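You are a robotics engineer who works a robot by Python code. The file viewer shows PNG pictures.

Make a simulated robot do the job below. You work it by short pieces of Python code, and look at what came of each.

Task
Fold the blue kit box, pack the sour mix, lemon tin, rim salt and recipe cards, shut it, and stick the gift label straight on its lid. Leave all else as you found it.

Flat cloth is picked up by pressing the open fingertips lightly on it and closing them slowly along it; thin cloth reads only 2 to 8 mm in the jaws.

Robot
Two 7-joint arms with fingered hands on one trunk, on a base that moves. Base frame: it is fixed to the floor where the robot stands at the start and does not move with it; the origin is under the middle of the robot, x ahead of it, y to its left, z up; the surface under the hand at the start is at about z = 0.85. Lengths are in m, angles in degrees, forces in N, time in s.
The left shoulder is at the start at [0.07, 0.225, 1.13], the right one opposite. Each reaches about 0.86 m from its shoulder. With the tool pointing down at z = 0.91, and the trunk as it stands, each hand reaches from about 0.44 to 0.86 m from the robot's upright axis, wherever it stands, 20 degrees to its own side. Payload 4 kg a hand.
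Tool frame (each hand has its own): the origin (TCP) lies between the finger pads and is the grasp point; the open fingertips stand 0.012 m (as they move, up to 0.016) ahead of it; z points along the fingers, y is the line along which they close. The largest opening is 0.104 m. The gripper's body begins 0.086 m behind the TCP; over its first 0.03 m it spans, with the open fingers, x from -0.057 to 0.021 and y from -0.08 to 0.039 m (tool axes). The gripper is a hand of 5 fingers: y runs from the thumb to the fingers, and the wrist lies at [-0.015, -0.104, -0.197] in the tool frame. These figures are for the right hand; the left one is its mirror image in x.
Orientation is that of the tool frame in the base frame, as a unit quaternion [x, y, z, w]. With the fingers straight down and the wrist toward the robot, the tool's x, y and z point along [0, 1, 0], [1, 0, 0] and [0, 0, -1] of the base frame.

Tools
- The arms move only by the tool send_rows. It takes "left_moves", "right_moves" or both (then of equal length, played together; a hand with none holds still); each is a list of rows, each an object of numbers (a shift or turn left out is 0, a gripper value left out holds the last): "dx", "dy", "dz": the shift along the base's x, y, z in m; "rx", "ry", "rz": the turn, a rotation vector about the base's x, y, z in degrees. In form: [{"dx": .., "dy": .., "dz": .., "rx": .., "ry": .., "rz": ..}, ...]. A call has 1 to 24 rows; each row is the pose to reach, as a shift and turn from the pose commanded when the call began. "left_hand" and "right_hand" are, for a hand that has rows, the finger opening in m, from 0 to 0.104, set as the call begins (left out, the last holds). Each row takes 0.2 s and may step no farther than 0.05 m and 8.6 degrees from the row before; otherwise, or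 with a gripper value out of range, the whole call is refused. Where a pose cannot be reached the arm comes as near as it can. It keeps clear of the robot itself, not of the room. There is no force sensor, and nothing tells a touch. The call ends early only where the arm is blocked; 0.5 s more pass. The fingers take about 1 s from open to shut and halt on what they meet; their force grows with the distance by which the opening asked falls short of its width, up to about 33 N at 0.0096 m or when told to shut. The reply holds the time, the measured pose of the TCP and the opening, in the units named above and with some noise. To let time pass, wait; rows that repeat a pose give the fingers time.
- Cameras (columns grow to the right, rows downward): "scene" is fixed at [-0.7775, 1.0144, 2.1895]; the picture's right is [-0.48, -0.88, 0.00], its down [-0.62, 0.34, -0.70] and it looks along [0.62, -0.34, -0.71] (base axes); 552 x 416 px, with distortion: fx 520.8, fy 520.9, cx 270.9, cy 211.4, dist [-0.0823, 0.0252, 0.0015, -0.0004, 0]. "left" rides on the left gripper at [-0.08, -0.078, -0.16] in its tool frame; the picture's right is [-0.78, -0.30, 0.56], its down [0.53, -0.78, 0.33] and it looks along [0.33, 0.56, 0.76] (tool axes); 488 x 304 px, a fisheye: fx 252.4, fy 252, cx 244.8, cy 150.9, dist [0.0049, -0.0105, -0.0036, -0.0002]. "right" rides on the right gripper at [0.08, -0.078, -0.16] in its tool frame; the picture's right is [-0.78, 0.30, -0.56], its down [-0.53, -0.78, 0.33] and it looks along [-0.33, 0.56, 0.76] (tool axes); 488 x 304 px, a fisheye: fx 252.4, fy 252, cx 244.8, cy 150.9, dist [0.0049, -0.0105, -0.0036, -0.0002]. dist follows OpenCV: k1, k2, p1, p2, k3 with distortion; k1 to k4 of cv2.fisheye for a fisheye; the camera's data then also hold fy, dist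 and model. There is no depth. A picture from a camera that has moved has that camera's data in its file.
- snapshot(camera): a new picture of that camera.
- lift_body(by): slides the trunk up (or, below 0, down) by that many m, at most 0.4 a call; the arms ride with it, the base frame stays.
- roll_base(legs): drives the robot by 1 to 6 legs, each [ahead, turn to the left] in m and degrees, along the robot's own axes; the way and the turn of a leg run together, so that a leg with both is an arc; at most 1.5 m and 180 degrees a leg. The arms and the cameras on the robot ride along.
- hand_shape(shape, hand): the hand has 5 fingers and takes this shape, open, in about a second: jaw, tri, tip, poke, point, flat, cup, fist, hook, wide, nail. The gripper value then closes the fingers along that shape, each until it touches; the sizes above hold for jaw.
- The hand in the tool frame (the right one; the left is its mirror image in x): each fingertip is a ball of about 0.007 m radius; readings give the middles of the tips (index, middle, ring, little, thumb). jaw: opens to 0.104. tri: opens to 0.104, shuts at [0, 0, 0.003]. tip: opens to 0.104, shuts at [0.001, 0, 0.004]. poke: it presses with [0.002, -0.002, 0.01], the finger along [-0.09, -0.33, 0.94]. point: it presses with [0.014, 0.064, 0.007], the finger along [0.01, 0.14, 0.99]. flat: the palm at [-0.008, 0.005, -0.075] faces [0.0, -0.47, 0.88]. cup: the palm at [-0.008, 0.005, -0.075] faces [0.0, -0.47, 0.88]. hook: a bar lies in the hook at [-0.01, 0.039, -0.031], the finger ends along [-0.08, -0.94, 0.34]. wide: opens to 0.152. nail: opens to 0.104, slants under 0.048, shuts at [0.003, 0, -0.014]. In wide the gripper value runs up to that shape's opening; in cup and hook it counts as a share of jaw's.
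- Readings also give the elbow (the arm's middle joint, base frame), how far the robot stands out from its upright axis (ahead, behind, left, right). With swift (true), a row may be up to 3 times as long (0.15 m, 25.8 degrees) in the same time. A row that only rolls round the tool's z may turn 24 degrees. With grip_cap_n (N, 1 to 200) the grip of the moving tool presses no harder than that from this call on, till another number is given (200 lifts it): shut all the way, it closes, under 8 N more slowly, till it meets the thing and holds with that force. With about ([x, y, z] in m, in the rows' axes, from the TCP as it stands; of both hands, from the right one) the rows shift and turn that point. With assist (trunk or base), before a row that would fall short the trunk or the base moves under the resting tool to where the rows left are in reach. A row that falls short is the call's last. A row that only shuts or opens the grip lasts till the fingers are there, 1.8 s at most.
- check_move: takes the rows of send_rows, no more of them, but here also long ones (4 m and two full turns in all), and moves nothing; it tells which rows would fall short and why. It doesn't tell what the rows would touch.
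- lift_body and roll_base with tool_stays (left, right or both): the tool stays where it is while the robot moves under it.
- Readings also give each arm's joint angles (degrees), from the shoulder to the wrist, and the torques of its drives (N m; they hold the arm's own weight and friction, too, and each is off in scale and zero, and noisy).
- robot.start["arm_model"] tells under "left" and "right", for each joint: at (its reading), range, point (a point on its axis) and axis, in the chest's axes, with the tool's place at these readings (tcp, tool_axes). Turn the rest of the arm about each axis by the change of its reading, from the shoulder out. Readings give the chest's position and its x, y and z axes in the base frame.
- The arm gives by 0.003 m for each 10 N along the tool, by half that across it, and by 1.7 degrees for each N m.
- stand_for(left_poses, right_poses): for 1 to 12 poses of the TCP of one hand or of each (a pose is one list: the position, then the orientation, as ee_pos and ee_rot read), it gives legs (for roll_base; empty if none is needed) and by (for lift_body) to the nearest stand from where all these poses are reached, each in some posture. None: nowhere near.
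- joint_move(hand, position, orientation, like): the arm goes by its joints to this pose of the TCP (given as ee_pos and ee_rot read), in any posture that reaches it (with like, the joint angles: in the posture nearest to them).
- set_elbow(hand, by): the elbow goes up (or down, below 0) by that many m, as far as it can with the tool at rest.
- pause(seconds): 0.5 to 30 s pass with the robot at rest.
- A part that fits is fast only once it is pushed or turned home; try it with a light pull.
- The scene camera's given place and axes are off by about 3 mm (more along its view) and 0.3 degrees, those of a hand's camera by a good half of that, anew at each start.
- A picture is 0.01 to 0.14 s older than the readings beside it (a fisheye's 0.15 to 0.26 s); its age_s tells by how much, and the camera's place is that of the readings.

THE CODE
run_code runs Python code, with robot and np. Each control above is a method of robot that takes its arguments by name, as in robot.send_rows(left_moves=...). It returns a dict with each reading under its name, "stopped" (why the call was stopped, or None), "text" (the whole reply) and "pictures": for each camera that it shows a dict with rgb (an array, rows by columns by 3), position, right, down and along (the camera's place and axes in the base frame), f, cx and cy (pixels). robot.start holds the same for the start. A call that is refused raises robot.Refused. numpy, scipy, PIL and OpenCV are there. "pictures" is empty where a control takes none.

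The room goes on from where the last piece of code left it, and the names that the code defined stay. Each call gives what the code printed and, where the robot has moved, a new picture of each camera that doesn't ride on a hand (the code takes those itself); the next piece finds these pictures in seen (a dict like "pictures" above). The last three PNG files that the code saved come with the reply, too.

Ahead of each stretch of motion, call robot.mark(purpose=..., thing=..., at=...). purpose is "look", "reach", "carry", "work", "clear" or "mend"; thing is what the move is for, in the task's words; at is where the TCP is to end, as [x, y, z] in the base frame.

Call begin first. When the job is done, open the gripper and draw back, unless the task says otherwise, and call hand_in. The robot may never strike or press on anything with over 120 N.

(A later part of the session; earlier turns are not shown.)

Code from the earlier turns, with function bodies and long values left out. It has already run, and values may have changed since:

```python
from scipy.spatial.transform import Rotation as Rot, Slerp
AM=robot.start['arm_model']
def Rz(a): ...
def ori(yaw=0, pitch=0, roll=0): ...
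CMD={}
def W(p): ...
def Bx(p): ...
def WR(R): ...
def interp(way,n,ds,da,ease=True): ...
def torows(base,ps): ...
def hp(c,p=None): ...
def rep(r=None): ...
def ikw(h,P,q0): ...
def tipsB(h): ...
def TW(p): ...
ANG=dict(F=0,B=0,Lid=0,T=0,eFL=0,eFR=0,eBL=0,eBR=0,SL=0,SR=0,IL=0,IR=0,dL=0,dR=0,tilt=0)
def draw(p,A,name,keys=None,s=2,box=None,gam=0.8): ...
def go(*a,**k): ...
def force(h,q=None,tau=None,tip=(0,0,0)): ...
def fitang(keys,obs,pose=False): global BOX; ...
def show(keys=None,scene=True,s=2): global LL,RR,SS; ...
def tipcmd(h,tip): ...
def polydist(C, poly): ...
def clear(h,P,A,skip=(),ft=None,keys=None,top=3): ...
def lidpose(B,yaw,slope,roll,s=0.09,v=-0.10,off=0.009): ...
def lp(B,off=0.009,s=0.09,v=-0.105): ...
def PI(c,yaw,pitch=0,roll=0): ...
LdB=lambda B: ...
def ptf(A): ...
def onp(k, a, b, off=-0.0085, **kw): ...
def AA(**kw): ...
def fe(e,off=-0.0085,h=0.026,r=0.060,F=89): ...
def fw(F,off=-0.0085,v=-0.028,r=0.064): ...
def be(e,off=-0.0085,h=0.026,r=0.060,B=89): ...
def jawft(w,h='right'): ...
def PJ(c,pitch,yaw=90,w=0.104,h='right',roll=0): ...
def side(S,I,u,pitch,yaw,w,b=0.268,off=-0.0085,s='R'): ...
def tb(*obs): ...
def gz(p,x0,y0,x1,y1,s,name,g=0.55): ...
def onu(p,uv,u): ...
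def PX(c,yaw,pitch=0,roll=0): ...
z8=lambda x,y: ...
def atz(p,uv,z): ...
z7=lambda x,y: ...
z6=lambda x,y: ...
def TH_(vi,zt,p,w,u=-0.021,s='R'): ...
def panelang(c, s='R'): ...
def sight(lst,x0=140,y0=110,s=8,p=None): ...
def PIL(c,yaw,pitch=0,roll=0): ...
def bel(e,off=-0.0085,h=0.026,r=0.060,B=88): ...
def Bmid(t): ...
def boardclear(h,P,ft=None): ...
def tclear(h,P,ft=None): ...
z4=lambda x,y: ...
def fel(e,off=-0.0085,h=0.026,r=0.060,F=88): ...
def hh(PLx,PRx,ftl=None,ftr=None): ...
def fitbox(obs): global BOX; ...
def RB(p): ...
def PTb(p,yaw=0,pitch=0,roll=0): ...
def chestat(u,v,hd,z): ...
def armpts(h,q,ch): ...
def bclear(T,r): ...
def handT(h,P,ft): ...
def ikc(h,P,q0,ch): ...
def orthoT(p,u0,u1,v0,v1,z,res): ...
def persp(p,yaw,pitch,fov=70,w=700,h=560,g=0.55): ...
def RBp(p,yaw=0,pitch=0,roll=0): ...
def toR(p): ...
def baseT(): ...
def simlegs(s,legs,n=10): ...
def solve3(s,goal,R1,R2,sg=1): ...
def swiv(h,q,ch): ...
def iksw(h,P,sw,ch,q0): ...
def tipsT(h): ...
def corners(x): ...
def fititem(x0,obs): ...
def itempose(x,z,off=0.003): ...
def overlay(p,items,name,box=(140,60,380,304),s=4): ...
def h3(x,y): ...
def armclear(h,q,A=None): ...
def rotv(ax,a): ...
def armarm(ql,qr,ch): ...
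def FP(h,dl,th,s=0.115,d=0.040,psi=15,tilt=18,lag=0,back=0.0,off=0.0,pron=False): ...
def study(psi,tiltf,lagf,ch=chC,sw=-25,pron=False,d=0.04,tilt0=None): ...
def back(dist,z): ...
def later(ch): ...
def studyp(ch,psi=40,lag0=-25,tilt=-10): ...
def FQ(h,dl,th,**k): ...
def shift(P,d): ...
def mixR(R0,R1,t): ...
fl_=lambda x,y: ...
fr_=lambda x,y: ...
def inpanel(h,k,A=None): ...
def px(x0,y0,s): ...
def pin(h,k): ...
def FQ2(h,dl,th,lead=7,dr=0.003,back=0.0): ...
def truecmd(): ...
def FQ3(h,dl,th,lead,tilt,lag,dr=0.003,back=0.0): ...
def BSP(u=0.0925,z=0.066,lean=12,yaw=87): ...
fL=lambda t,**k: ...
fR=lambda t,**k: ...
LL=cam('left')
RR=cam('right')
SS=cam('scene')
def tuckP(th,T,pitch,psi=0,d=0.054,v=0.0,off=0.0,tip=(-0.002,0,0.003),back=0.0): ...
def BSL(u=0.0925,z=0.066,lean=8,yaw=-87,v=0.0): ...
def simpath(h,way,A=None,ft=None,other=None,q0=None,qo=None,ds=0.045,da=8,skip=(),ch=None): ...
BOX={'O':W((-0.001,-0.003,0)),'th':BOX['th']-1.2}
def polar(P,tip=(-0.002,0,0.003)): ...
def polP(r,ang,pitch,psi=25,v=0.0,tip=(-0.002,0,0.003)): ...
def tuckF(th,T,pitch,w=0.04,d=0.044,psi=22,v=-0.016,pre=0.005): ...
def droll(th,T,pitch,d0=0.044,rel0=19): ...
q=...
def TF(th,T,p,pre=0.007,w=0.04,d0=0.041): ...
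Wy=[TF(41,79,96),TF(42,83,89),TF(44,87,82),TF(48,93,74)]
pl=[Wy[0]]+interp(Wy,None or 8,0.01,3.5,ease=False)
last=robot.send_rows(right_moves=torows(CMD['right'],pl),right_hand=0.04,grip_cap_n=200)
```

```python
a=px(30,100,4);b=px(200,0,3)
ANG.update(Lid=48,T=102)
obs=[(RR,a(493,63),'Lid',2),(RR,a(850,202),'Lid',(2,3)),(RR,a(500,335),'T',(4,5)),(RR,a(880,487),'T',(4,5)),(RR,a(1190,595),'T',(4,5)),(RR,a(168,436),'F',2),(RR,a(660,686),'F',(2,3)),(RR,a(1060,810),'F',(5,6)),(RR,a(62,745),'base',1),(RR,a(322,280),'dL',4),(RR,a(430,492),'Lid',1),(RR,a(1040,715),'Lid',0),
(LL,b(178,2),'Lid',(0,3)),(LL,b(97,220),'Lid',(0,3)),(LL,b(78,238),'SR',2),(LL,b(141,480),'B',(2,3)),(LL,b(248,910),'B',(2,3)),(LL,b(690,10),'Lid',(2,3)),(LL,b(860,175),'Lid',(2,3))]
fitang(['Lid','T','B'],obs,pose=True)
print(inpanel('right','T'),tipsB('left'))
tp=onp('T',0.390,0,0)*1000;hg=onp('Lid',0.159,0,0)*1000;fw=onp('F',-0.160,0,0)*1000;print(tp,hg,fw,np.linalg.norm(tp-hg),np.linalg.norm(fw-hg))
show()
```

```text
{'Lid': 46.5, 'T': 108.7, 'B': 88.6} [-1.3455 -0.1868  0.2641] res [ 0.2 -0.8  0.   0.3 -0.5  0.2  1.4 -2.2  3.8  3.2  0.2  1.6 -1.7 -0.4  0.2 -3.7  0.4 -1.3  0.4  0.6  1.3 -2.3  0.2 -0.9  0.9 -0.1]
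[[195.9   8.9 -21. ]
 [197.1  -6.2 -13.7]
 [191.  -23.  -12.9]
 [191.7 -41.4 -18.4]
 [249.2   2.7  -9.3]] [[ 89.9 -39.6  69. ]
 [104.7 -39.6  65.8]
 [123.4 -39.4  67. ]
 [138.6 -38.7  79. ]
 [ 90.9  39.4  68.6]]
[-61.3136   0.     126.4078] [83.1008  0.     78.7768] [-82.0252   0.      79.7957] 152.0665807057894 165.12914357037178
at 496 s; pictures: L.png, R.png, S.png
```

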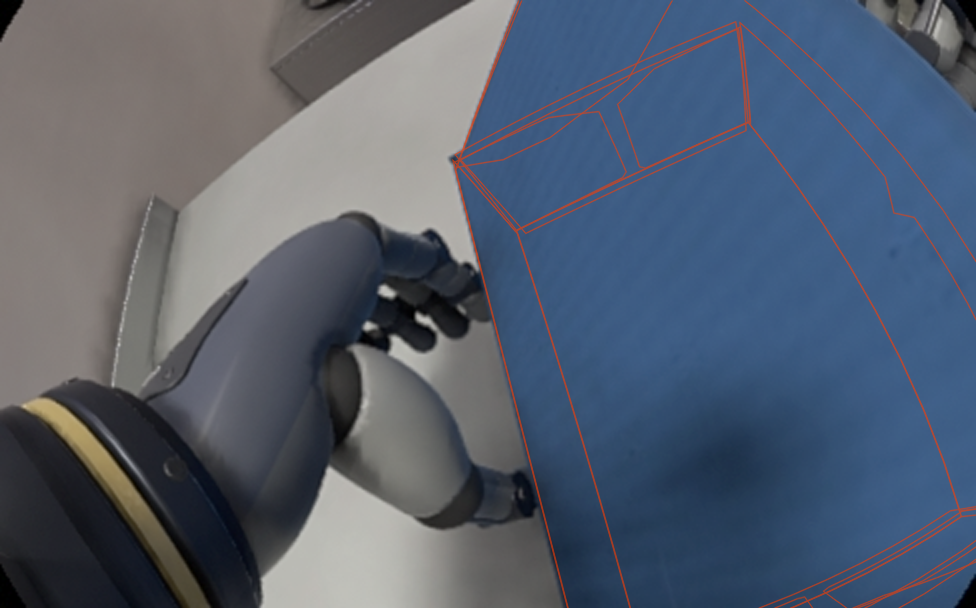

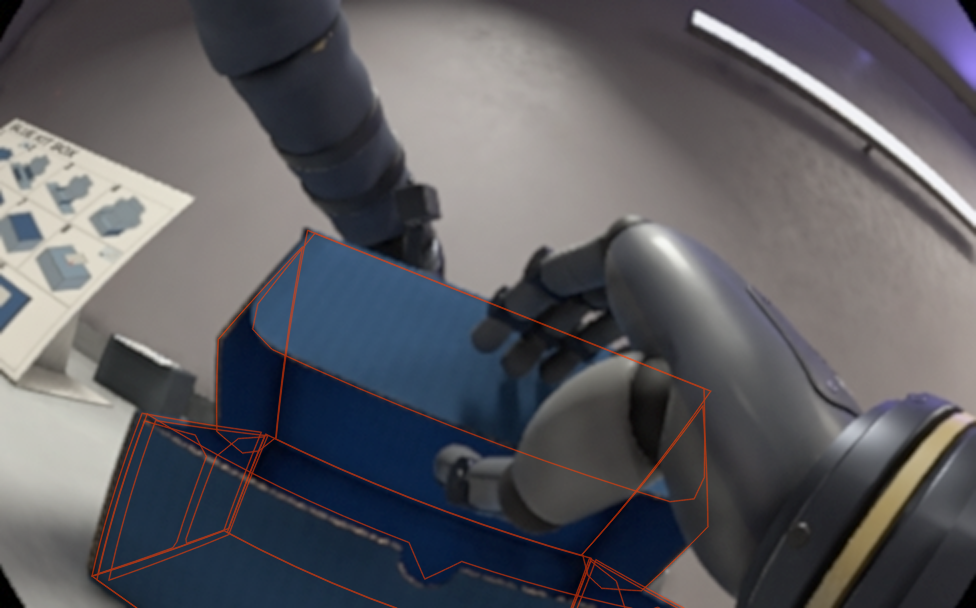

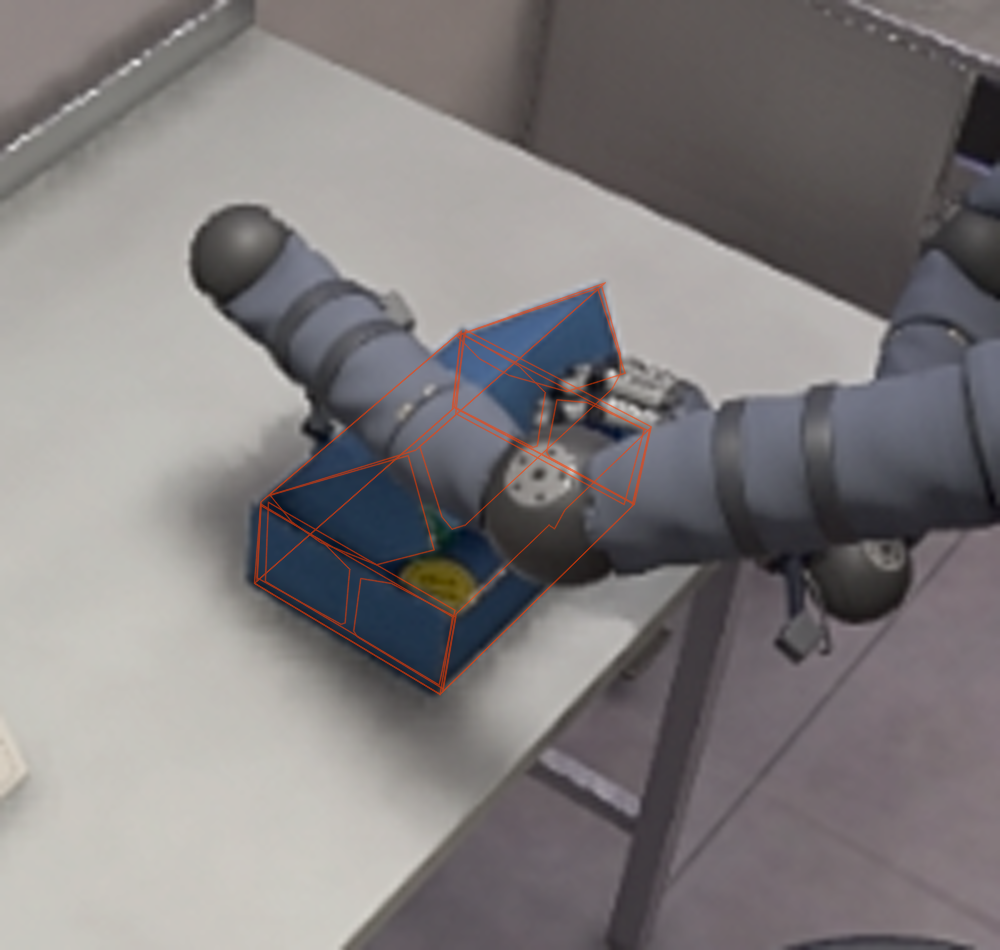

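```python
tipF=jawft(0.04)[1:3].mean(0)
x0,r0,a0=polar(CMD['right'],tipF);print(x0,r0,a0,polar(hp('right'),tipF))
def PF(da,p,dr=0): return polP(r0+dr,a0+da,p,23,x0[1]/1000,tipF)
q=np.array(last['right_joint angles'])
for da,p in [(0,74),(6,66),(12.5,60),(19,57),(25,56),(28,56)]:
    P=PF(da,p,4);q,e,_=ikw('right',P,q);A=dict(ANG,Lid=46.5+da*1.06,T=104)
    print(da,p,q.round(),round(e*1000),clear('right',P,A,keys=['F'],top=4),(onp('T',0.39,0,0,**A)*1000).round())
```

```text
[-52.1 -15.  164.6] 159.9 57.6 (array([-56.6, -15.2, 166.1]), np.float64(164.6), np.float64(58.0))
0 74 [ 31.   7. -99.  93. -82. -89. 106.] 0 [(27, 'thumb', 'F'), (47, 'tMCP', 'F'), (66, 'thenar', 'F'), (72, 'palm', 'F')] [-67.   0. 129.]
6 66 [ 29.   7. -98.  97. -77. -89. 104.] 0 [(17, 'thumb', 'F'), (59, 'tMCP', 'F'), (62, 'middle', 'F'), (66, 'index', 'F')] [-71.   0. 112.]
12.5 60 [ 27.   7. -97.  98. -73. -88. 104.] 0 [(16, 'thumb', 'F'), (44, 'middle', 'F'), (48, 'ring', 'F'), (49, 'index', 'F')] [-74.   0.  94.]
19 57 [ 26.   7. -97.  98. -71. -88. 105.] 0 [(21, 'thumb', 'F'), (26, 'middle', 'F'), (30, 'ring', 'F'), (31, 'index', 'F')] [-75.   0.  75.]
25 56 [ 25.   7. -97.  95. -72. -88. 107.] 0 [(9, 'middle', 'F'), (13, 'ring', 'F'), (15, 'index', 'F'), (15, 'little', 'F')] [-73.   0.  57.]
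28 56 [ 24.   6. -98.  94. -72. -88. 109.] 0 [(1, 'middle', 'F'), (4, 'ring', 'F'), (7, 'index', 'F'), (7, 'little', 'F')] [-72.   0.  49.]
at 496 s; pictures: none, as the robot has not moved
```

```python
Wy=[PF(6,66),PF(13,60)]
robot.mark(purpose='work',thing='lid of the blue kit box',at=[float(x) for x in Wy[-1][0]])
go(right=Wy,ds=0.01,da=3.5)
ANG.update(Lid=60,T=106);show();print(force('right'),force('left'),inpanel('right','T'),polar(hp('right'),tipF))
gz(RR,30,60,370,304,4,'S.png',0.5)
```

```text
left box [91.   0.5 71.5] ypr [-84.2  -0.3  -7.8] err [1.8 0.4 3. ] 0.2deg w 0.0649 jaw q [ 60  18 -60  53 -87  80 112] elb [-176.  188.  291.]
right box [-91.8   2.3 113.2] ypr [19.5 62.  10.9] err [-2.1  0.4  0.3] 0.7deg w 0.0406 jaw q [ 27   7 -97  97 -73 -89 104] elb [-220. -382.  141.]
[5.5 1.3 0.1] [-3.5 -1.2 -1.9] [[190.8   9.3 -17.2]
 [192.   -6.3 -10.5]
 [193.4 -22.5  -8.1]
 [188.1 -41.  -13.1]
 [244.1   3.3 -29.2]] (array([-70.2, -14.7, 132.5]), np.float64(162.2), np.float64(70.7))
at 497 s; pictures: scene, L.png, R.png, S.png
```

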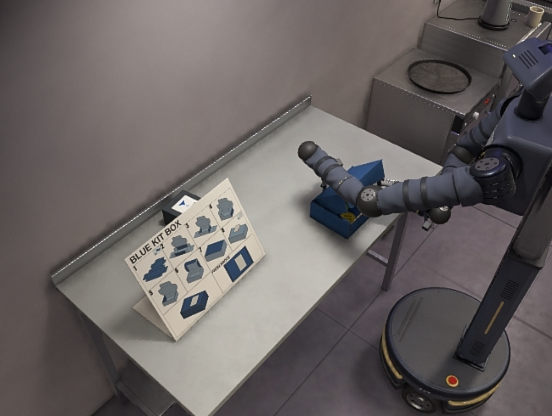

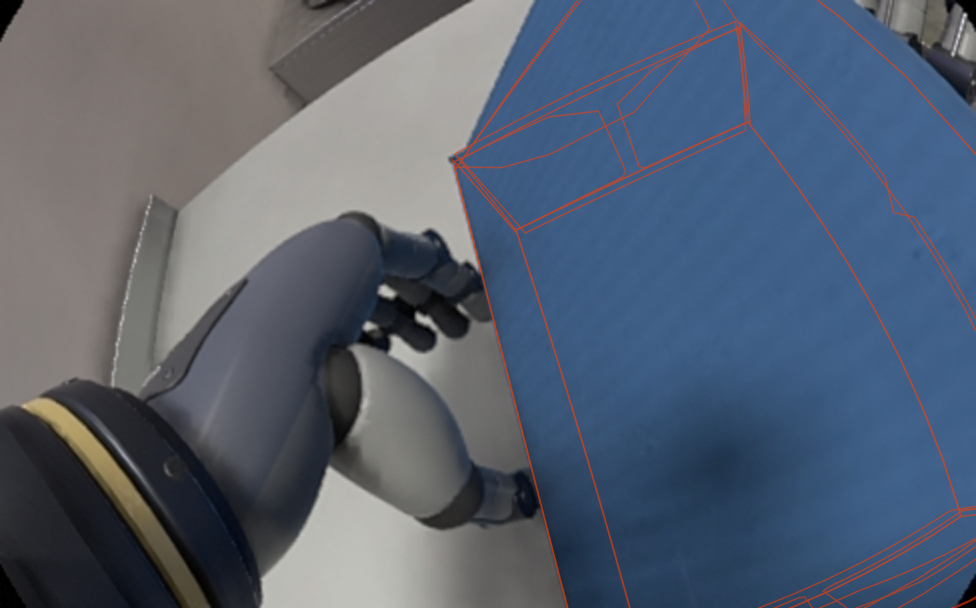

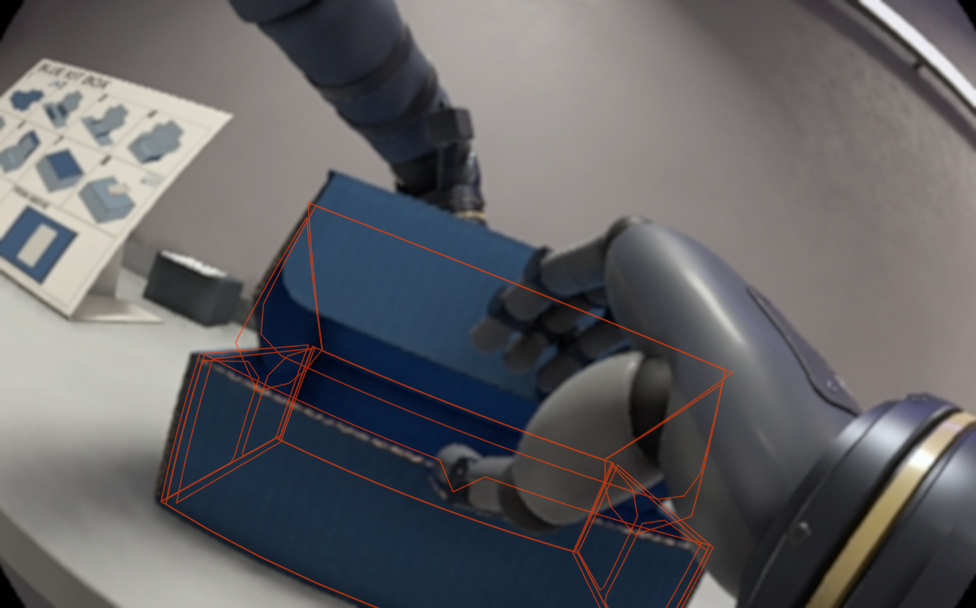

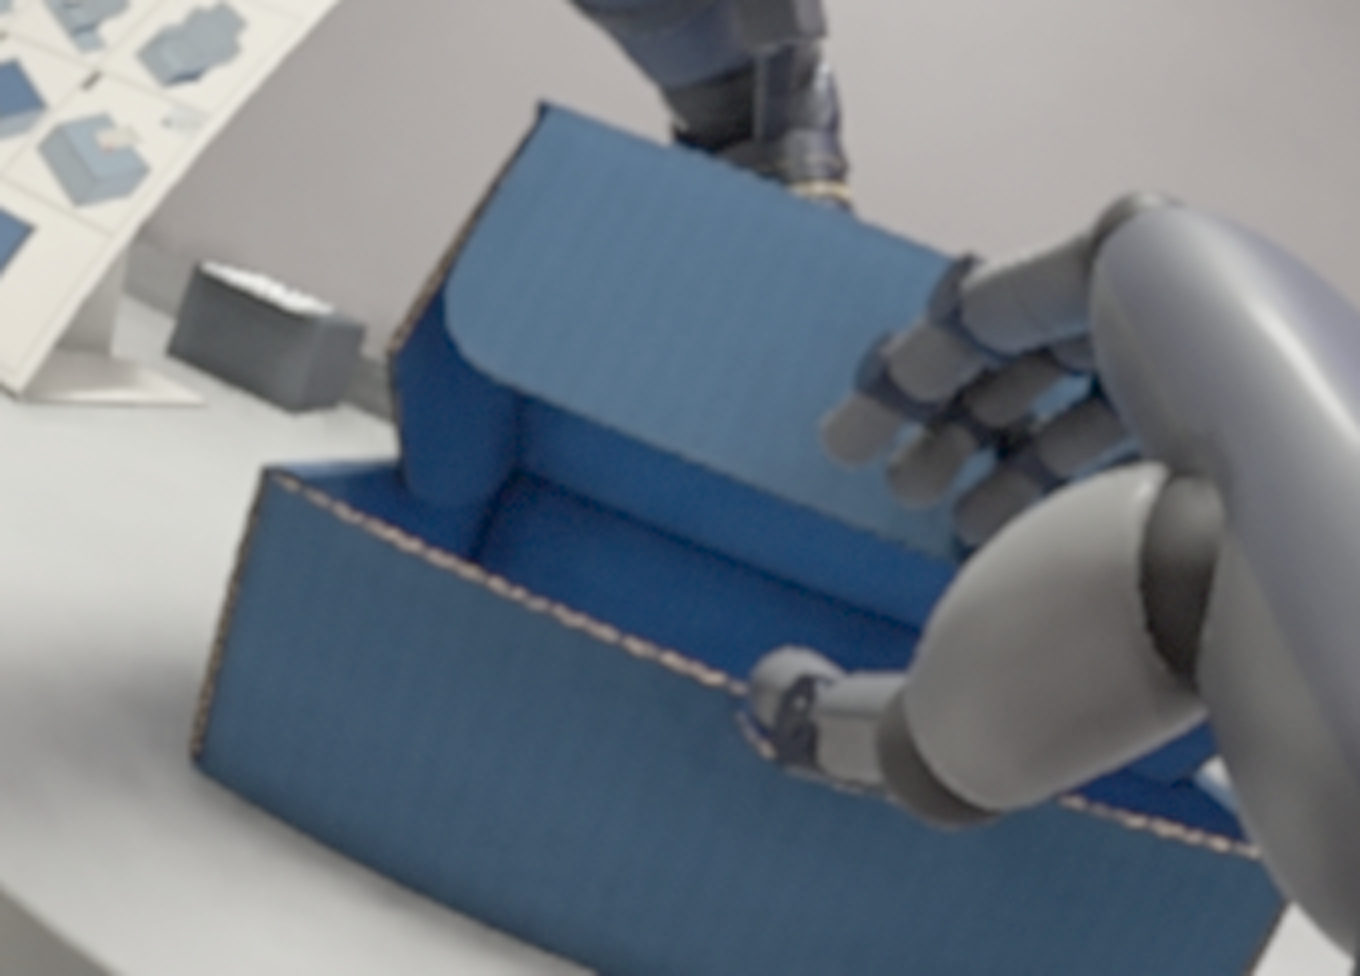

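```python
a=px(30,60,4);b=px(0,0,2)
ANG.update(Lid=52,T=106)
obs=[(RR,a(543,106),'Lid',2),(RR,a(950,258),'Lid',(2,3)),(RR,a(560,412),'T',(4,5)),(RR,a(940,558),'T',(4,5)),(RR,a(280,476),'F',2),(RR,a(720,681),'F',(2,3)),(RR,a(1250,850),'F',(5,6)),(RR,a(198,758),'base',1),(RR,a(396,355),'dL',4),(RR,a(520,472),'Lid',1),
(LL,b(533,2),'Lid',(0,3)),(LL,b(468,145),'Lid',(0,3)),(LL,b(453,158),'SR',2),(LL,b(495,320),'B',(2,3)),(LL,b(566,605),'B',(2,3)),(LL,b(872,10),'Lid',(2,3)),(LL,b(970,100),'Lid',(2,3))]
fitang(['Lid','T','B'],obs,pose=True)
print(inpanel('right','T'),tipsB('left'))
tp=onp('T',0.390,0,0)*1000;hg=onp('Lid',0.159,0,0)*1000;fw=onp('F',-0.160,0,0)*1000;print(tp,hg,fw,np.linalg.norm(tp-hg),np.linalg.norm(fw-hg))
draw(RR,ANG,'a.png',['Lid','T','dL','dR','F','SL','SR'],4,(60,70,380,304),0.5)
gz(RR,290,220,370,304,10,'b.png',0.45)
draw(SS,ANG,'c.png',None,8,(300,140,420,250),0.6)
```

```text
{'Lid': 50.2, 'T': 115.3, 'B': 88.7} [-1.3653 -0.5962  0.3431] res [ 0.8 -1.1  0.2  0.7 -0.7  1.4 -1.7  3.5  3.   0.1  1.9 -1.9 -1.5  0.2 -2.9 -0.5  0.4  1.2 -2.3 -0.9 -3.3  1.9  2.3]
[[215.6   9.9 -24.8]
 [216.8  -5.8 -18.1]
 [218.3 -22.  -15.8]
 [213.  -40.4 -21. ]
 [269.    4.  -36.4]] [[ 91.1 -39.9  68.7]
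 [105.9 -40.   65.5]
 [124.6 -39.9  66.6]
 [139.9 -39.3  78.6]
 [ 91.4  40.   68.3]]
[-56.4557   0.     114.0229] [82.9651  0.     78.78  ] [-82.0252   0.      79.7957] 143.8061694082937 164.99337752362794
at 497 s; pictures: a.png, b.png, c.png
```

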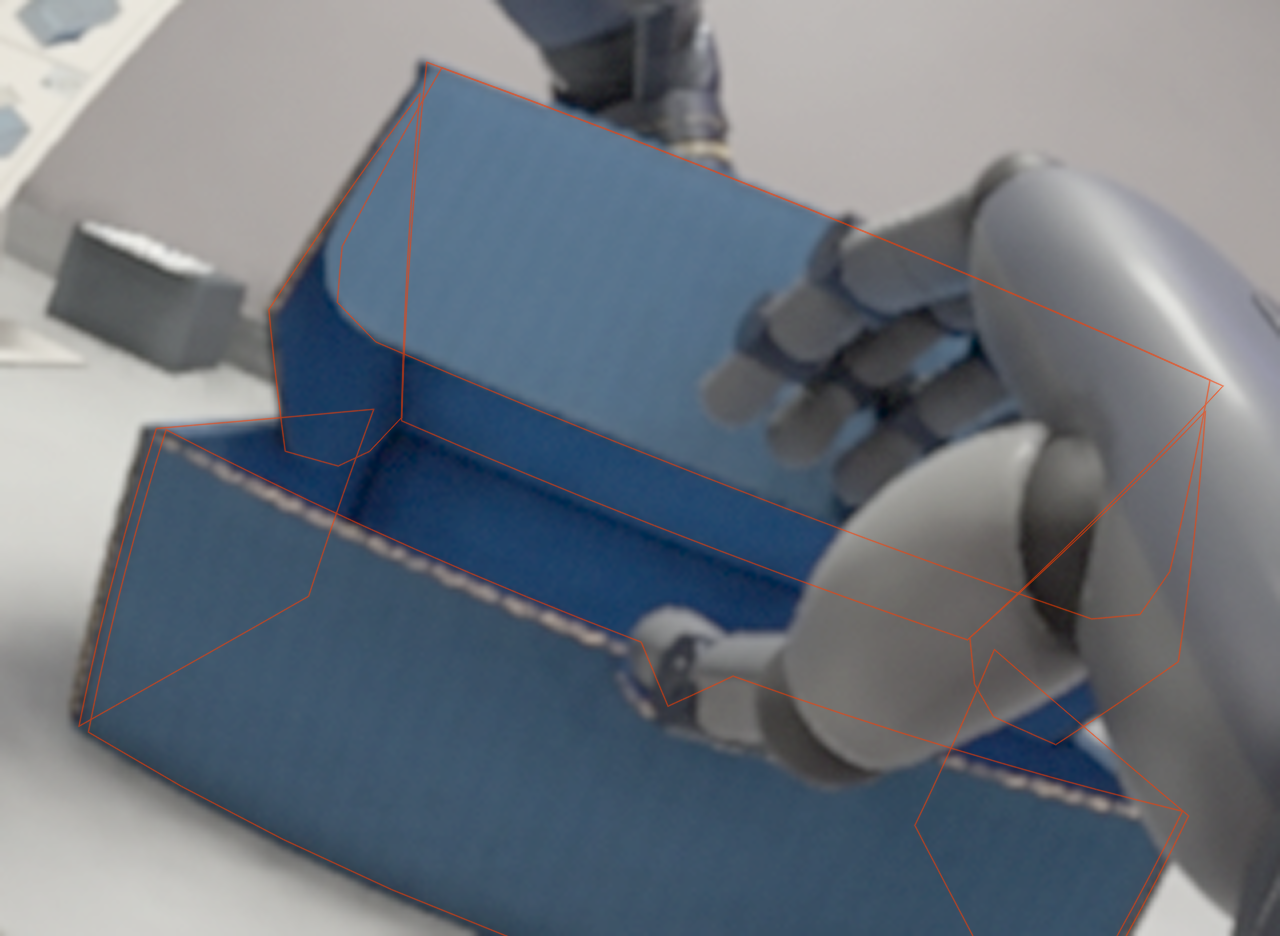

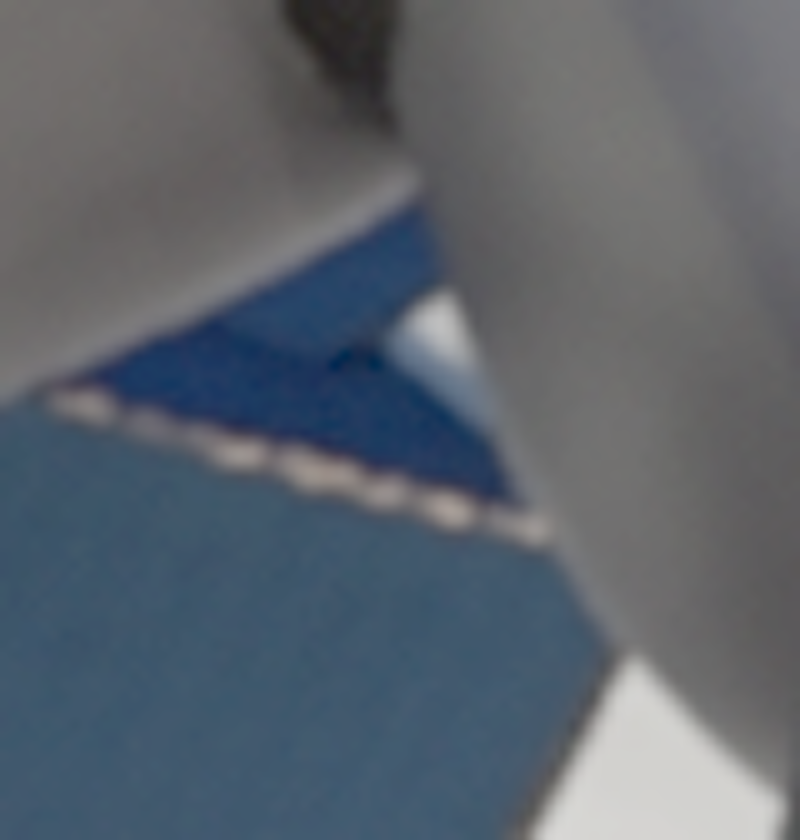

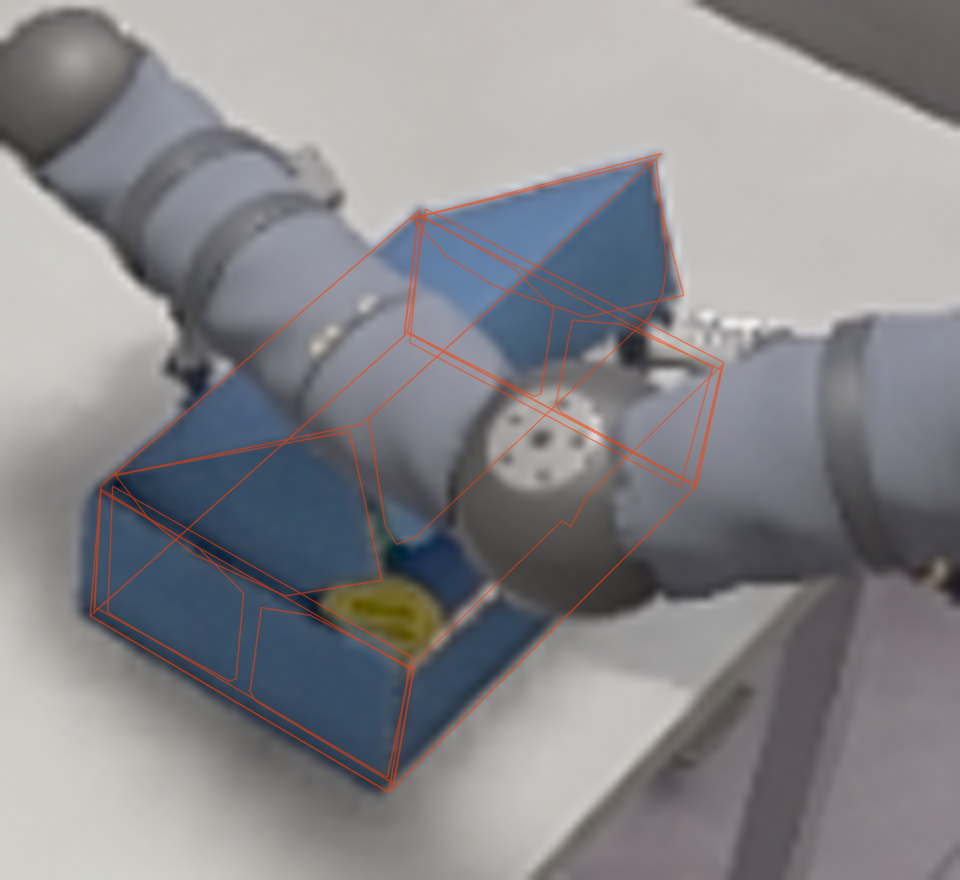

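```python
ANG['T']=108.5
print(inpanel('right','T')[2])
ftL=jawft(0.07,'left');I_t,T_t=ftL[0],ftL[4];PL0=CMD['left']
I0=Bx(PL0[0]+PL0[1]@I_t);Th0=Bx(PL0[0]+PL0[1]@T_t);Lt=np.linalg.norm(I0-Th0);print(I0*1000,Th0*1000,Lt,tipsB('left')[[0,4]])
def LP(thu,thz,I=None,tw=0):
    I=I0 if I is None else np.array(I);du=thu-I[0];dz=thz-I[2];d=np.array([du,np.sqrt(Lt**2-du**2-dz**2),dz]);d0=Th0-I0
    ax=np.cross(d0,d);an=np.arctan2(np.linalg.norm(ax),d0@d);Rr=Rot.from_rotvec(d/Lt*np.radians(tw)).as_matrix()@Rot.from_rotvec(ax/np.linalg.norm(ax)*an).as_matrix()
    Z=Rz(BOX['th']);R=Z@Rr@Z.T@PL0[1];return (W(I)-R@I_t,R)
def LPl(th,s=0.058,off=-0.0085,I=None,tw=0):
    c=onp('Lid',0.159+s,0,off,Lid=th);return LP(c[0],c[2],I,tw)
I1=I0+[0.0,0.004,0.002]
WL=[PL0,LP(0.097,0.088),LP(0.078,0.112,I1),LPl(50.2,0.058,-0.014,I1),LPl(60,I=I1),LPl(70,I=I1)]
for P in WL: print((Bx(P[0]+P[1]@T_t)*1000).round(),(Rz(BOX['th']).T@P[1])[:,1:].T.round(2).ravel())
q=simpath('left',WL[:4],ft=ftL,skip=('index',),ds=0.02,da=6)
for th,P in zip((60,70),WL[4:]): q,e,_=ikw('left',P,q);print(q.round(),e,clear('left',P,dict(ANG,Lid=th),ft=ftL,top=5))
```

```text
[219.7 -22.   -8.7]
[ 88.3216 -42.8163  65.7873] [86.4144 42.3762 66.5628] 0.08521736912155882 [[ 91.1 -39.9  68.7]
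 [ 91.4  40.   68.3]]
[86. 42. 67.] [ 0.09 -1.   -0.01 -0.14 -0.01 -0.99]
[97. 39. 88.] [-0.03 -0.97 -0.26 -0.13  0.26 -0.96]
[ 78.  33. 112.] [ 0.19 -0.84 -0.51 -0.18  0.49 -0.86]
[ 48.   7. 127.] [ 0.53 -0.51 -0.68 -0.33  0.62 -0.71]
[ 38.  10. 116.] [ 0.65 -0.53 -0.55 -0.32  0.47 -0.82]
[ 32.  11. 108.] [ 0.71 -0.54 -0.45 -0.29  0.36 -0.89]
[92. -1. 71.] [ 62  17 -62  53 -89  81 113] e0 (-3, 'thumb', 'B') arm (56, 'Lid') brd 246 hh 124 aa 223
[93. -2. 74.] [ 63  16 -64  52 -91  82 114] e0 (-1, 'thumb', 'B') arm (62, 'Lid') brd 260 hh 125 aa 224
[95. -2. 76.] [ 65  14 -66  51 -93  84 114] e0 (3, 'thumb', 'B') arm (70, 'Lid') brd 275 hh 127 aa 224
[96. -3. 80.] [ 67  13 -68  51 -95  85 116] e0 (7, 'thumb', 'B') arm (76, 'Lid') brd 291 hh 128 aa 224
[93. -3. 83.] [ 67  14 -70  55 -98  85 123] e0 (8, 'thumb', 'Lid') arm (80, 'Lid') brd 304 hh 123 aa 227
[91. -3. 86.] [  68   14  -71   58 -101   85  130] e0 (10, 'thumb', 'Lid') arm (84, 'Lid') brd 317 hh 120 aa 229
[88. -4. 89.] [  68   13  -73   60 -105   86  136] e0 (11, 'thumb', 'Lid') arm (88, 'Lid') brd 328 hh 118 aa 230
[86. -4. 92.] [  69   13  -75   62 -108   86  143] e0 (12, 'middle', 'B') arm (91, 'Lid') brd 335 hh 119 aa 231
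[83. -7. 94.] [  70   13  -76   63 -110   87  150] e0 (10, 'thumb', 'Lid') arm (92, 'Lid') brd 341 hh 121 aa 230
[80. -9. 95.] [  70   12  -77   64 -113   88  156] e0 (9, 'thumb', 'Lid') arm (92, 'Lid') brd 346 hh 121 aa 230
[ 78. -11.  96.] [  70   11  -78   65 -115   89  161] e0 (8, 'thumb', 'Lid') arm (93, 'Lid') brd 352 hh 115 aa 229
[ 76. -13.  98.] [  71   10  -79   65 -116   91  166] e0 (7, 'thumb', 'Lid') arm (93, 'Lid') brd 357 hh 110 aa 228
[ 74. -14.  99.] [  68    9  -76   65 -122   94  169] e0 (6, 'thumb', 'Lid') arm (88, 'Lid') brd 362 hh 105 aa 220
[ 72. -16. 100.] [  63    6  -66   65 -133  100  169] e0 (4, 'thumb', 'Lid') arm (73, 'Lid') brd 366 hh 101 aa 198
[  51.    7.  -47.   75. -147.  102.  169.] 9.258497436490226e-07 [(-4, 'index', 'B'), (-1, 'thumb', 'Lid'), (3, 'index', 'Lid'), (8, 'middle', 'B'), (10, 'middle', 'Lid')]
[  45.    7.  -39.   80. -150.  101.  169.] 3.234216227191378e-07 [(-4, 'index', 'B'), (-1, 'thumb', 'Lid'), (3, 'index', 'Lid'), (7, 'middle', 'B'), (9, 'middle', 'Lid')]
at 497 s; pictures: none, as the robot has not moved
```

```python
print(AM['left']['range'])
for tw in (-30,-15,0,15,30):
    q=np.array(last['left_joint angles'])
    for th in (50,60,70):
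        P=LPl(th,I=I1,tw=tw);q,e,_=ikw('left',P,q);A=dict(ANG,Lid=th)
        print(tw,th,q.round().astype(int),round(e*1000),clear('left',P,A,ft=ftL,skip=('index','thumb'),top=3),armclear('left',q,A),hh(P,CMD['right'],ftL))
```

```text
[[-66.0, 170.0], [-23.0, 147.0], [-147.0, 147.0], [2.0, 144.0], [-164.0, 164.0], [-115.0, 115.0], [-172.0, 172.0]]
-30 50 [  60   12  -77   87 -151   96  169] 0 [(0, 'iPIP', 'B'), (0, 'iPIP', 'Lid'), (10, 'iMCP', 'Lid')] (55, 'Lid') (56, 'cam', 'lPIP')
-30 60 [  52   13  -67   90 -160   97  169] 0 [(4, 'iPIP', 'B'), (4, 'iPIP', 'Lid'), (9, 'middle', 'B')] (65, 'Lid') (54, 'cam', 'lMCP')
-30 70 [  47   14  -60   93 -161   95  169] 3 [(8, 'iPIP', 'B'), (8, 'iPIP', 'Lid'), (8, 'middle', 'B')] (83, 'Lid') (48, 'cam', 'lMCP')
-15 50 [  59   10  -68   78 -144   99  169] 0 [(10, 'iPIP', 'B'), (10, 'iPIP', 'Lid'), (10, 'middle', 'B')] (63, 'Lid') (95, 'cam', 'lPIP')
-15 60 [  51   10  -57   83 -152  100  169] 0 [(9, 'middle', 'B'), (9, 'middle', 'Lid'), (14, 'iPIP', 'B')] (68, 'Lid') (90, 'cam', 'lPIP')
-15 70 [  45   10  -49   88 -157   98  169] 0 [(8, 'middle', 'B'), (9, 'middle', 'Lid'), (16, 'iPIP', 'B')] (79, 'Lid') (82, 'cam', 'lPIP')
0 50 [  59    7  -59   68 -138  101  169] 0 [(9, 'middle', 'B'), (11, 'middle', 'Lid'), (19, 'iPIP', 'B')] (64, 'Lid') (98, 'thumb', 'middle')
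0 60 [  51    7  -47   75 -147  102  169] 0 [(8, 'middle', 'B'), (10, 'middle', 'Lid'), (21, 'ring', 'B')] (65, 'Lid') (92, 'thumb', 'middle')
0 70 [  45    7  -39   80 -150  101  169] 0 [(7, 'middle', 'B'), (9, 'middle', 'Lid'), (19, 'ring', 'B')] (75, 'Lid') (88, 'thumb', 'middle')
15 50 [  59    4  -51   57 -134  103  169] 0 [(7, 'middle', 'B'), (11, 'middle', 'Lid'), (20, 'ring', 'B')] (62, 'Lid') (98, 'thumb', 'middle')
15 60 [  51    4  -37   65 -143  104  169] 0 [(6, 'middle', 'B'), (10, 'middle', 'Lid'), (18, 'ring', 'B')] (62, 'Lid') (92, 'thumb', 'middle')
15 70 [  46    4  -29   71 -146  103  169] 0 [(5, 'middle', 'B'), (10, 'middle', 'Lid'), (17, 'ring', 'B')] (71, 'Lid') (88, 'thumb', 'middle')
30 50 [  89    4 -126   44  -49   74  169] 0 [(4, 'middle', 'B'), (11, 'middle', 'Lid'), (15, 'ring', 'B')] (138, 'Lid') (98, 'thumb', 'middle')
30 60 [  94    8 -134   54  -38   61  169] 0 [(3, 'middle', 'B'), (11, 'middle', 'Lid'), (14, 'ring', 'B')] (166, 'Lid') (92, 'thumb', 'middle')
30 70 [  95   14 -133   61  -37   53  169] 0 [(3, 'middle', 'B'), (12, 'middle', 'Lid'), (12, 'ring', 'B')] (162, 'Lid') (88, 'thumb', 'middle')
at 497 s; pictures: none, as the robot has not moved
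```

```python
ftL=jawft(0.10,'left');I_t,T_t=ftL[0],ftL[4]
Pw=(W(I0)-PL0[1]@I_t,PL0[1]);Th0=Bx(Pw[0]+Pw[1]@T_t);Lt=np.linalg.norm(I0-Th0);print(Th0,Lt)
I1=I0+[0.001,0.004,0.002]
WL=[PL0,LP(0.090,0.071),LP(0.098,0.09),LP(0.078,0.113,I1),LPl(50.2,0.060,-0.013,I1),LPl(60,0.06,I=I1),LPl(70,0.06,I=I1),LPl(78,0.06,I=I1)]
for P in WL: print((Bx(P[0]+P[1]@T_t)*1000).round(),(Rz(BOX['th']).T@P[1])[:,1:].T.round(2).ravel())
q=simpath('left',WL[1:5],ft=ftL,skip=('index',),ds=0.02,da=6)
for th,P in zip((60,70,78),WL[5:]): q,e,_=ikw('left',P,q);print(q.round(),e,clear('left',P,dict(ANG,Lid=th),ft=ftL,top=5))
go(left=WL[1:],check=True,ds=0.02,da=5);
```

```text
[0.0836 0.0722 0.0668] 0.11516075720487429
[85. 57. 67.] [ 0.09 -1.   -0.01 -0.14 -0.01 -0.99]
[90. 72. 71.] [ 0.04 -1.   -0.04 -0.14  0.04 -0.99]
[98. 69. 90.] [-0.03 -0.98 -0.21 -0.14  0.21 -0.97]
[ 78.  66. 113.] [ 0.15 -0.91 -0.39 -0.17  0.37 -0.92]
[ 46.  49. 128.] [ 0.42 -0.75 -0.52 -0.24  0.45 -0.86]
[ 36.  51. 117.] [ 0.51 -0.75 -0.42 -0.24  0.35 -0.91]
[ 30.  51. 108.] [ 0.56 -0.75 -0.35 -0.22  0.27 -0.94]
[ 27.  52. 101.] [ 0.59 -0.76 -0.28 -0.2   0.2  -0.96]
[94. 14. 74.] [ 63  17 -63  50 -89  84 110] e0 (0, 'thumb', 'B') arm (64, 'Lid') brd 240 hh 136 aa 226
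[95. 13. 77.] [ 65  15 -65  50 -92  85 111] e0 (5, 'thumb', 'B') arm (70, 'Lid') brd 254 hh 137 aa 227
[95. 12. 81.] [ 66  15 -66  51 -94  85 114] e0 (9, 'thumb', 'B') arm (76, 'Lid') brd 269 hh 135 aa 228
[92. 13. 85.] [ 66  16 -68  56 -97  85 121] e0 (11, 'thumb', 'Lid') arm (79, 'Lid') brd 283 hh 128 aa 231
[89. 13. 90.] [  67   17  -69   59 -100   85  129] e0 (12, 'thumb', 'Lid') arm (83, 'Lid') brd 296 hh 123 aa 234
[85. 12. 93.] [  67   18  -70   63 -102   85  136] e0 (12, 'thumb', 'Lid') arm (86, 'Lid') brd 304 hh 118 aa 236
[81. 10. 95.] [  67   18  -71   66 -105   84  143] e0 (9, 'thumb', 'Lid') arm (88, 'Lid') brd 310 hh 115 aa 237
[77.  8. 97.] [  67   18  -72   68 -107   85  149] e0 (7, 'thumb', 'Lid') arm (89, 'Lid') brd 316 hh 113 aa 238
[74.  7. 98.] [  68   19  -73   70 -109   85  155] e0 (5, 'thumb', 'Lid') arm (90, 'Lid') brd 321 hh 112 aa 238
[ 71.   5. 100.] [  68   19  -73   72 -111   86  160] e0 (3, 'thumb', 'Lid') arm (91, 'Lid') brd 327 hh 111 aa 238
[  65.   23.  -71.   77. -111.   81.  164.] 2.3121590939234435e-07 [(-3, 'index', 'B'), (-1, 'thumb', 'Lid'), (3, 'index', 'Lid'), (11, 'middle', 'B'), (14, 'middle', 'Lid')]
[  62.   26.  -69.   80. -111.   77.  166.] 1.3535987149568312e-07 [(-3, 'index', 'B'), (-1, 'thumb', 'Lid'), (3, 'index', 'Lid'), (11, 'middle', 'B'), (14, 'middle', 'Lid')]
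[  60.   28.  -67.   83. -110.   74.  167.] 8.618040755769154e-08 [(-3, 'index', 'B'), (-1, 'thumb', 'Lid'), (3, 'index', 'Lid'), (10, 'middle', 'B'), (14, 'middle', 'Lid')]
17 rows; every row is in reach
left fingertips at the last pose, as now bent (base frame): [[0.346, 0.117, 0.924], [0.356, 0.13, 0.923], [0.367, 0.143, 0.924], [0.378, 0.153, 0.937], [0.286, 0.164, 0.947]]
at 497 s; pictures: scene
```

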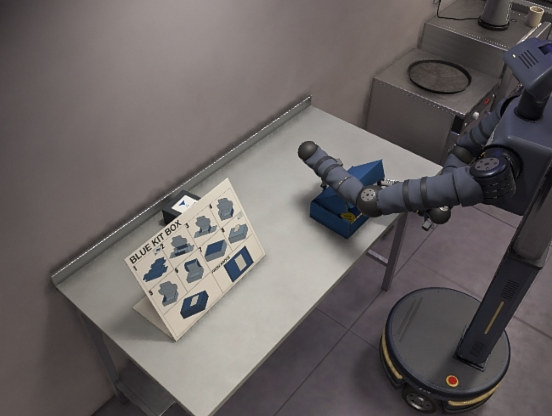

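```python
ftL=jawft(0.092,'left');I_t,T_t=ftL[0],ftL[4]
Pw=(W(I0)-PL0[1]@I_t,PL0[1]);Th0=Bx(Pw[0]+Pw[1]@T_t);Lt=np.linalg.norm(I0-Th0)
I1=I0+[0.001,0.002,0.002]
WL=[LP(0.090,0.072),LP(0.098,0.09),LP(0.078,0.113,I1),LPl(50.2,0.058,-0.013,I1),LPl(60,0.058,I=I1)]
print((Bx(WL[-1][0]+WL[-1][1]@T_t)*1000).round(),ikw('left',WL[-1],last['left_joint angles']))
pl=[WL[0]]+interp(WL[:4],8,0.02,6,ease=False)+interp(WL[3:],3,0.02,6,ease=False)
robot.mark(purpose='work',thing='lid of the blue kit box',at=[float(x) for x in pl[-1][0]])
last=robot.send_rows(left_moves=torows(CMD['left'],pl),left_hand=0.092);CMD['left']=pl[-1]
print(last['stopped'],'reach' in last['text']);rep()
ANG.update(Lid=56,T=108);show();print(force('right'),force('left'),inpanel('right','T')[2],inpanel('left','Lid')[4],tipsB('left')[0])
```

```text
[ 38.  40. 116.] (array([  62.4084,   20.631 ,  -67.0466,   76.7483, -116.3415,   84.5633,  166.0284]), np.float64(1.3326789045999798e-06), np.float64(0.0006671475789147362))
None False
left box [68.4 -2.5 99.1] ypr [-54.6 -26.7   1. ] err [ 1.5 -2.4  5. ] 0.5deg w 0.0911 jaw q [  66   21  -71   76 -113   83  167] elb [-169.  200.  312.]
right box [-90.2   2.3 113. ] ypr [19.1 61.9 11. ] err [-2.  -0.2  0.1] 0.7deg w 0.0406 jaw q [ 27   7 -97  98 -73 -89 104] elb [-219. -384.  139.]
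[6.  1.  1.9] [-2.7  0.1 -7.3] [204.9 -23.1  -9. ] [ 59.8  40.5 -11.5] [ 89.5 -42.8  72. ]
at 500 s; pictures: scene, L.png, R.png, S.png
```

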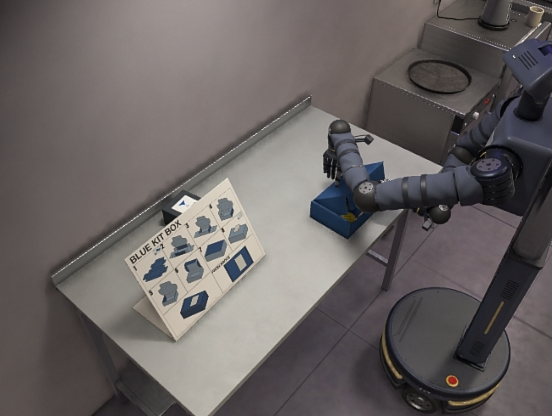

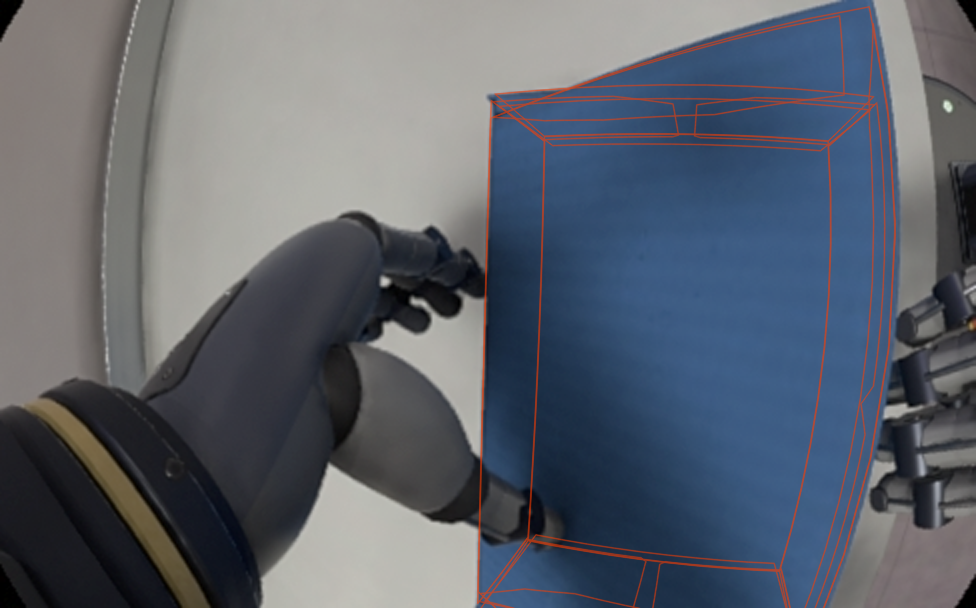

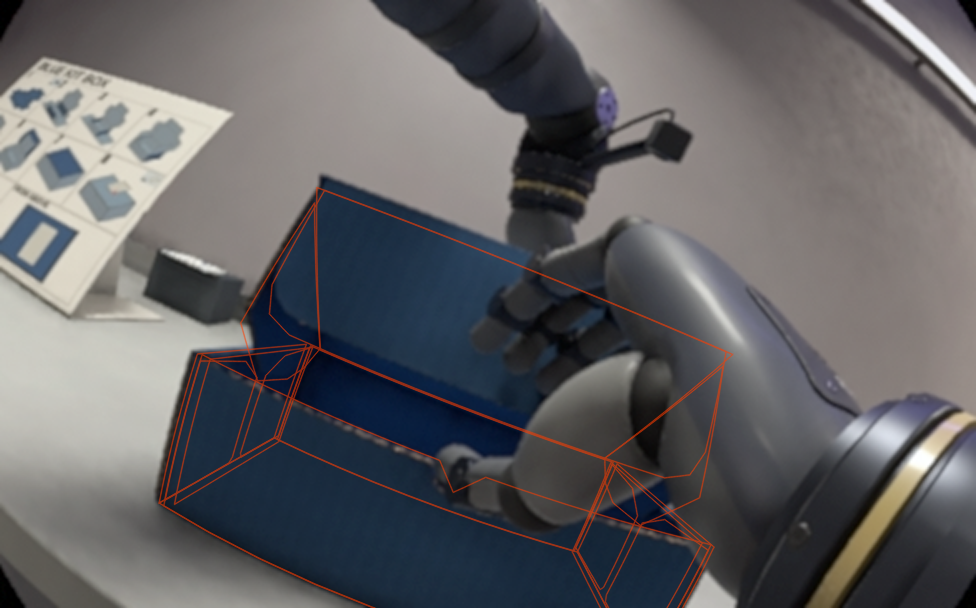

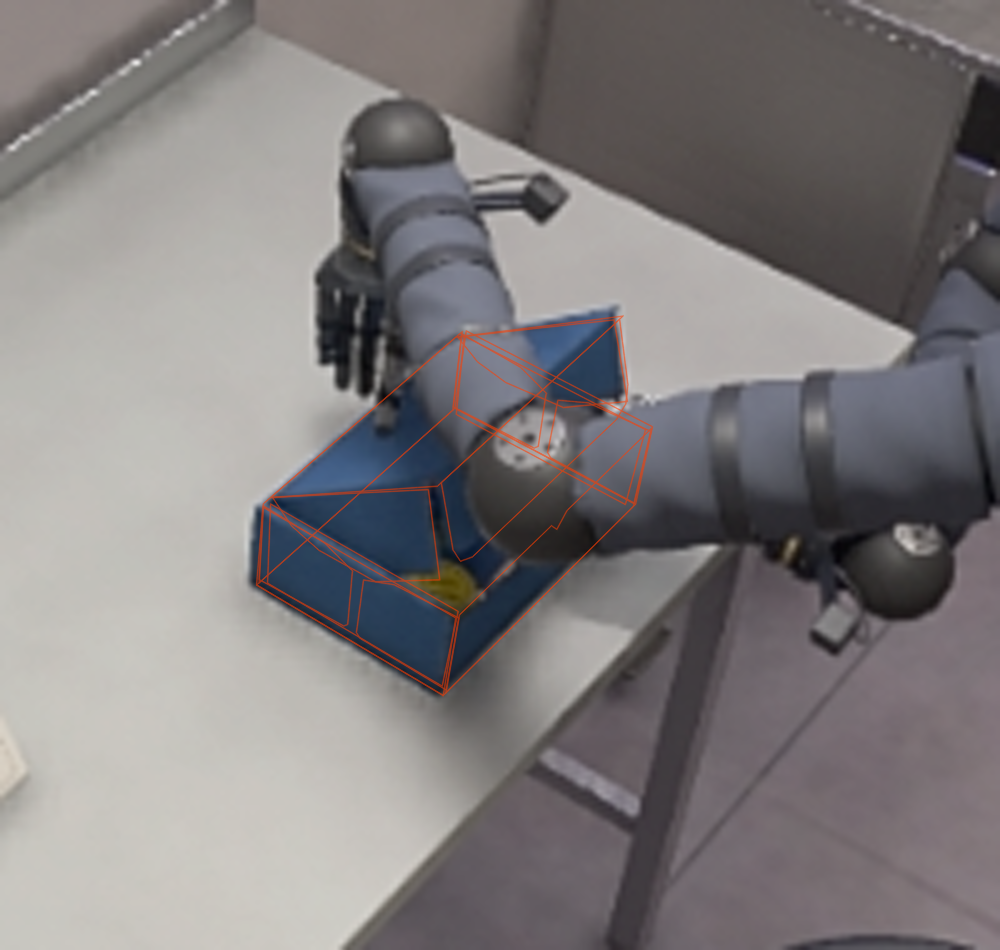

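```python
ANG.update(Lid=53.5,T=108);print(inpanel('right','T')[2])
ringT=np.array(last['right_fingertips'][2]);errR=hp('right')[0]-CMD['right'][0]
def RG(th,T,d,p,v=-0.023,psi=23):
    c=onp('T',0.318+d,v,-0.0085,Lid=th,T=T);R=WR(ori(0,p,0)@rotv((0,1,0),psi));return (W(c)-R@ringT-errR,R)
I2=I1+[0,0,-0.004]
Wl=[LPl(t,0.058,I=I2) for t in (65,70.5,76)];Wr=[RG(58.5,108,0.046,59),RG(64,107,0.041,58),RG(69.5,106,0.037,57)]
for P,th in zip(Wr,(58.5,64,69.5)): print((Bx(P[0])*1000).round(1),clear('right',P,dict(ANG,Lid=th),keys=['F']),(onp('T',0.39,0,0,Lid=th,T=107)*1000).round())
go(left=Wl,right=Wr,check=True,ds=0.006,da=3)
robot.mark(purpose='work',thing='lid of the blue kit box',at=[float(x) for x in Wl[-1][0]])
go(left=Wl,right=Wr,ds=0.006,da=3,ease=False)
print('reach' in last['text'])
ANG.update(Lid=69,T=106);show();print(force('right'),force('left'),inpanel('right','T')[2],inpanel('left','Lid')[4],tipsB('left')[0])
```

```text
[211.9 -23.1  -9. ]
[-90.5   2.3 106.6] [(12, 'thumb', 'F'), (35, 'ring', 'F'), (38, 'middle', 'F')] [-70.   0.  96.]
[-94.2   2.3  97.2] [(15, 'thumb', 'F'), (25, 'ring', 'F'), (28, 'middle', 'F')] [-71.   0.  81.]
[-97.3   2.3  86.6] [(14, 'ring', 'F'), (16, 'middle', 'F'), (19, 'index', 'F')] [-71.   0.  66.]
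6 rows; every row is in reach
left fingertips at the last pose, as now bent (base frame): [[0.361, 0.106, 0.915], [0.369, 0.121, 0.915], [0.378, 0.135, 0.918], [0.389, 0.145, 0.934], [0.276, 0.163, 0.955]]
right fingertips at the last pose, as now bent (base frame): [[0.181, 0.093, 0.957], [0.192, 0.081, 0.953], [0.198, 0.066, 0.95], [0.203, 0.048, 0.957], [0.156, 0.078, 0.91]]
left box [65.9 -0.3 92.2] ypr [-50.1 -20.9   0.2] err [ 3.4 -0.3  6.9] 0.5deg w 0.0911 jaw q [  62   25  -69   80 -114   78  171] elb [-182.  219.  302.]
right box [-100.1    2.8   85.7] ypr [19.3 59.1 12.4] err [-2.8  0.5 -0.9] 0.3deg w 0.0405 jaw q [ 25   7 -98  95 -72 -88 107] elb [-227. -386.  138.]
False
[6.3 0.8 2.4] [-3.9 -3.7 -8.1] [196.6 -23.2  -7.9] [58.9 41.  -8. ] [ 91.4 -40.9  69.9]
at 502 s; pictures: scene, L.png, R.png, S.png
```

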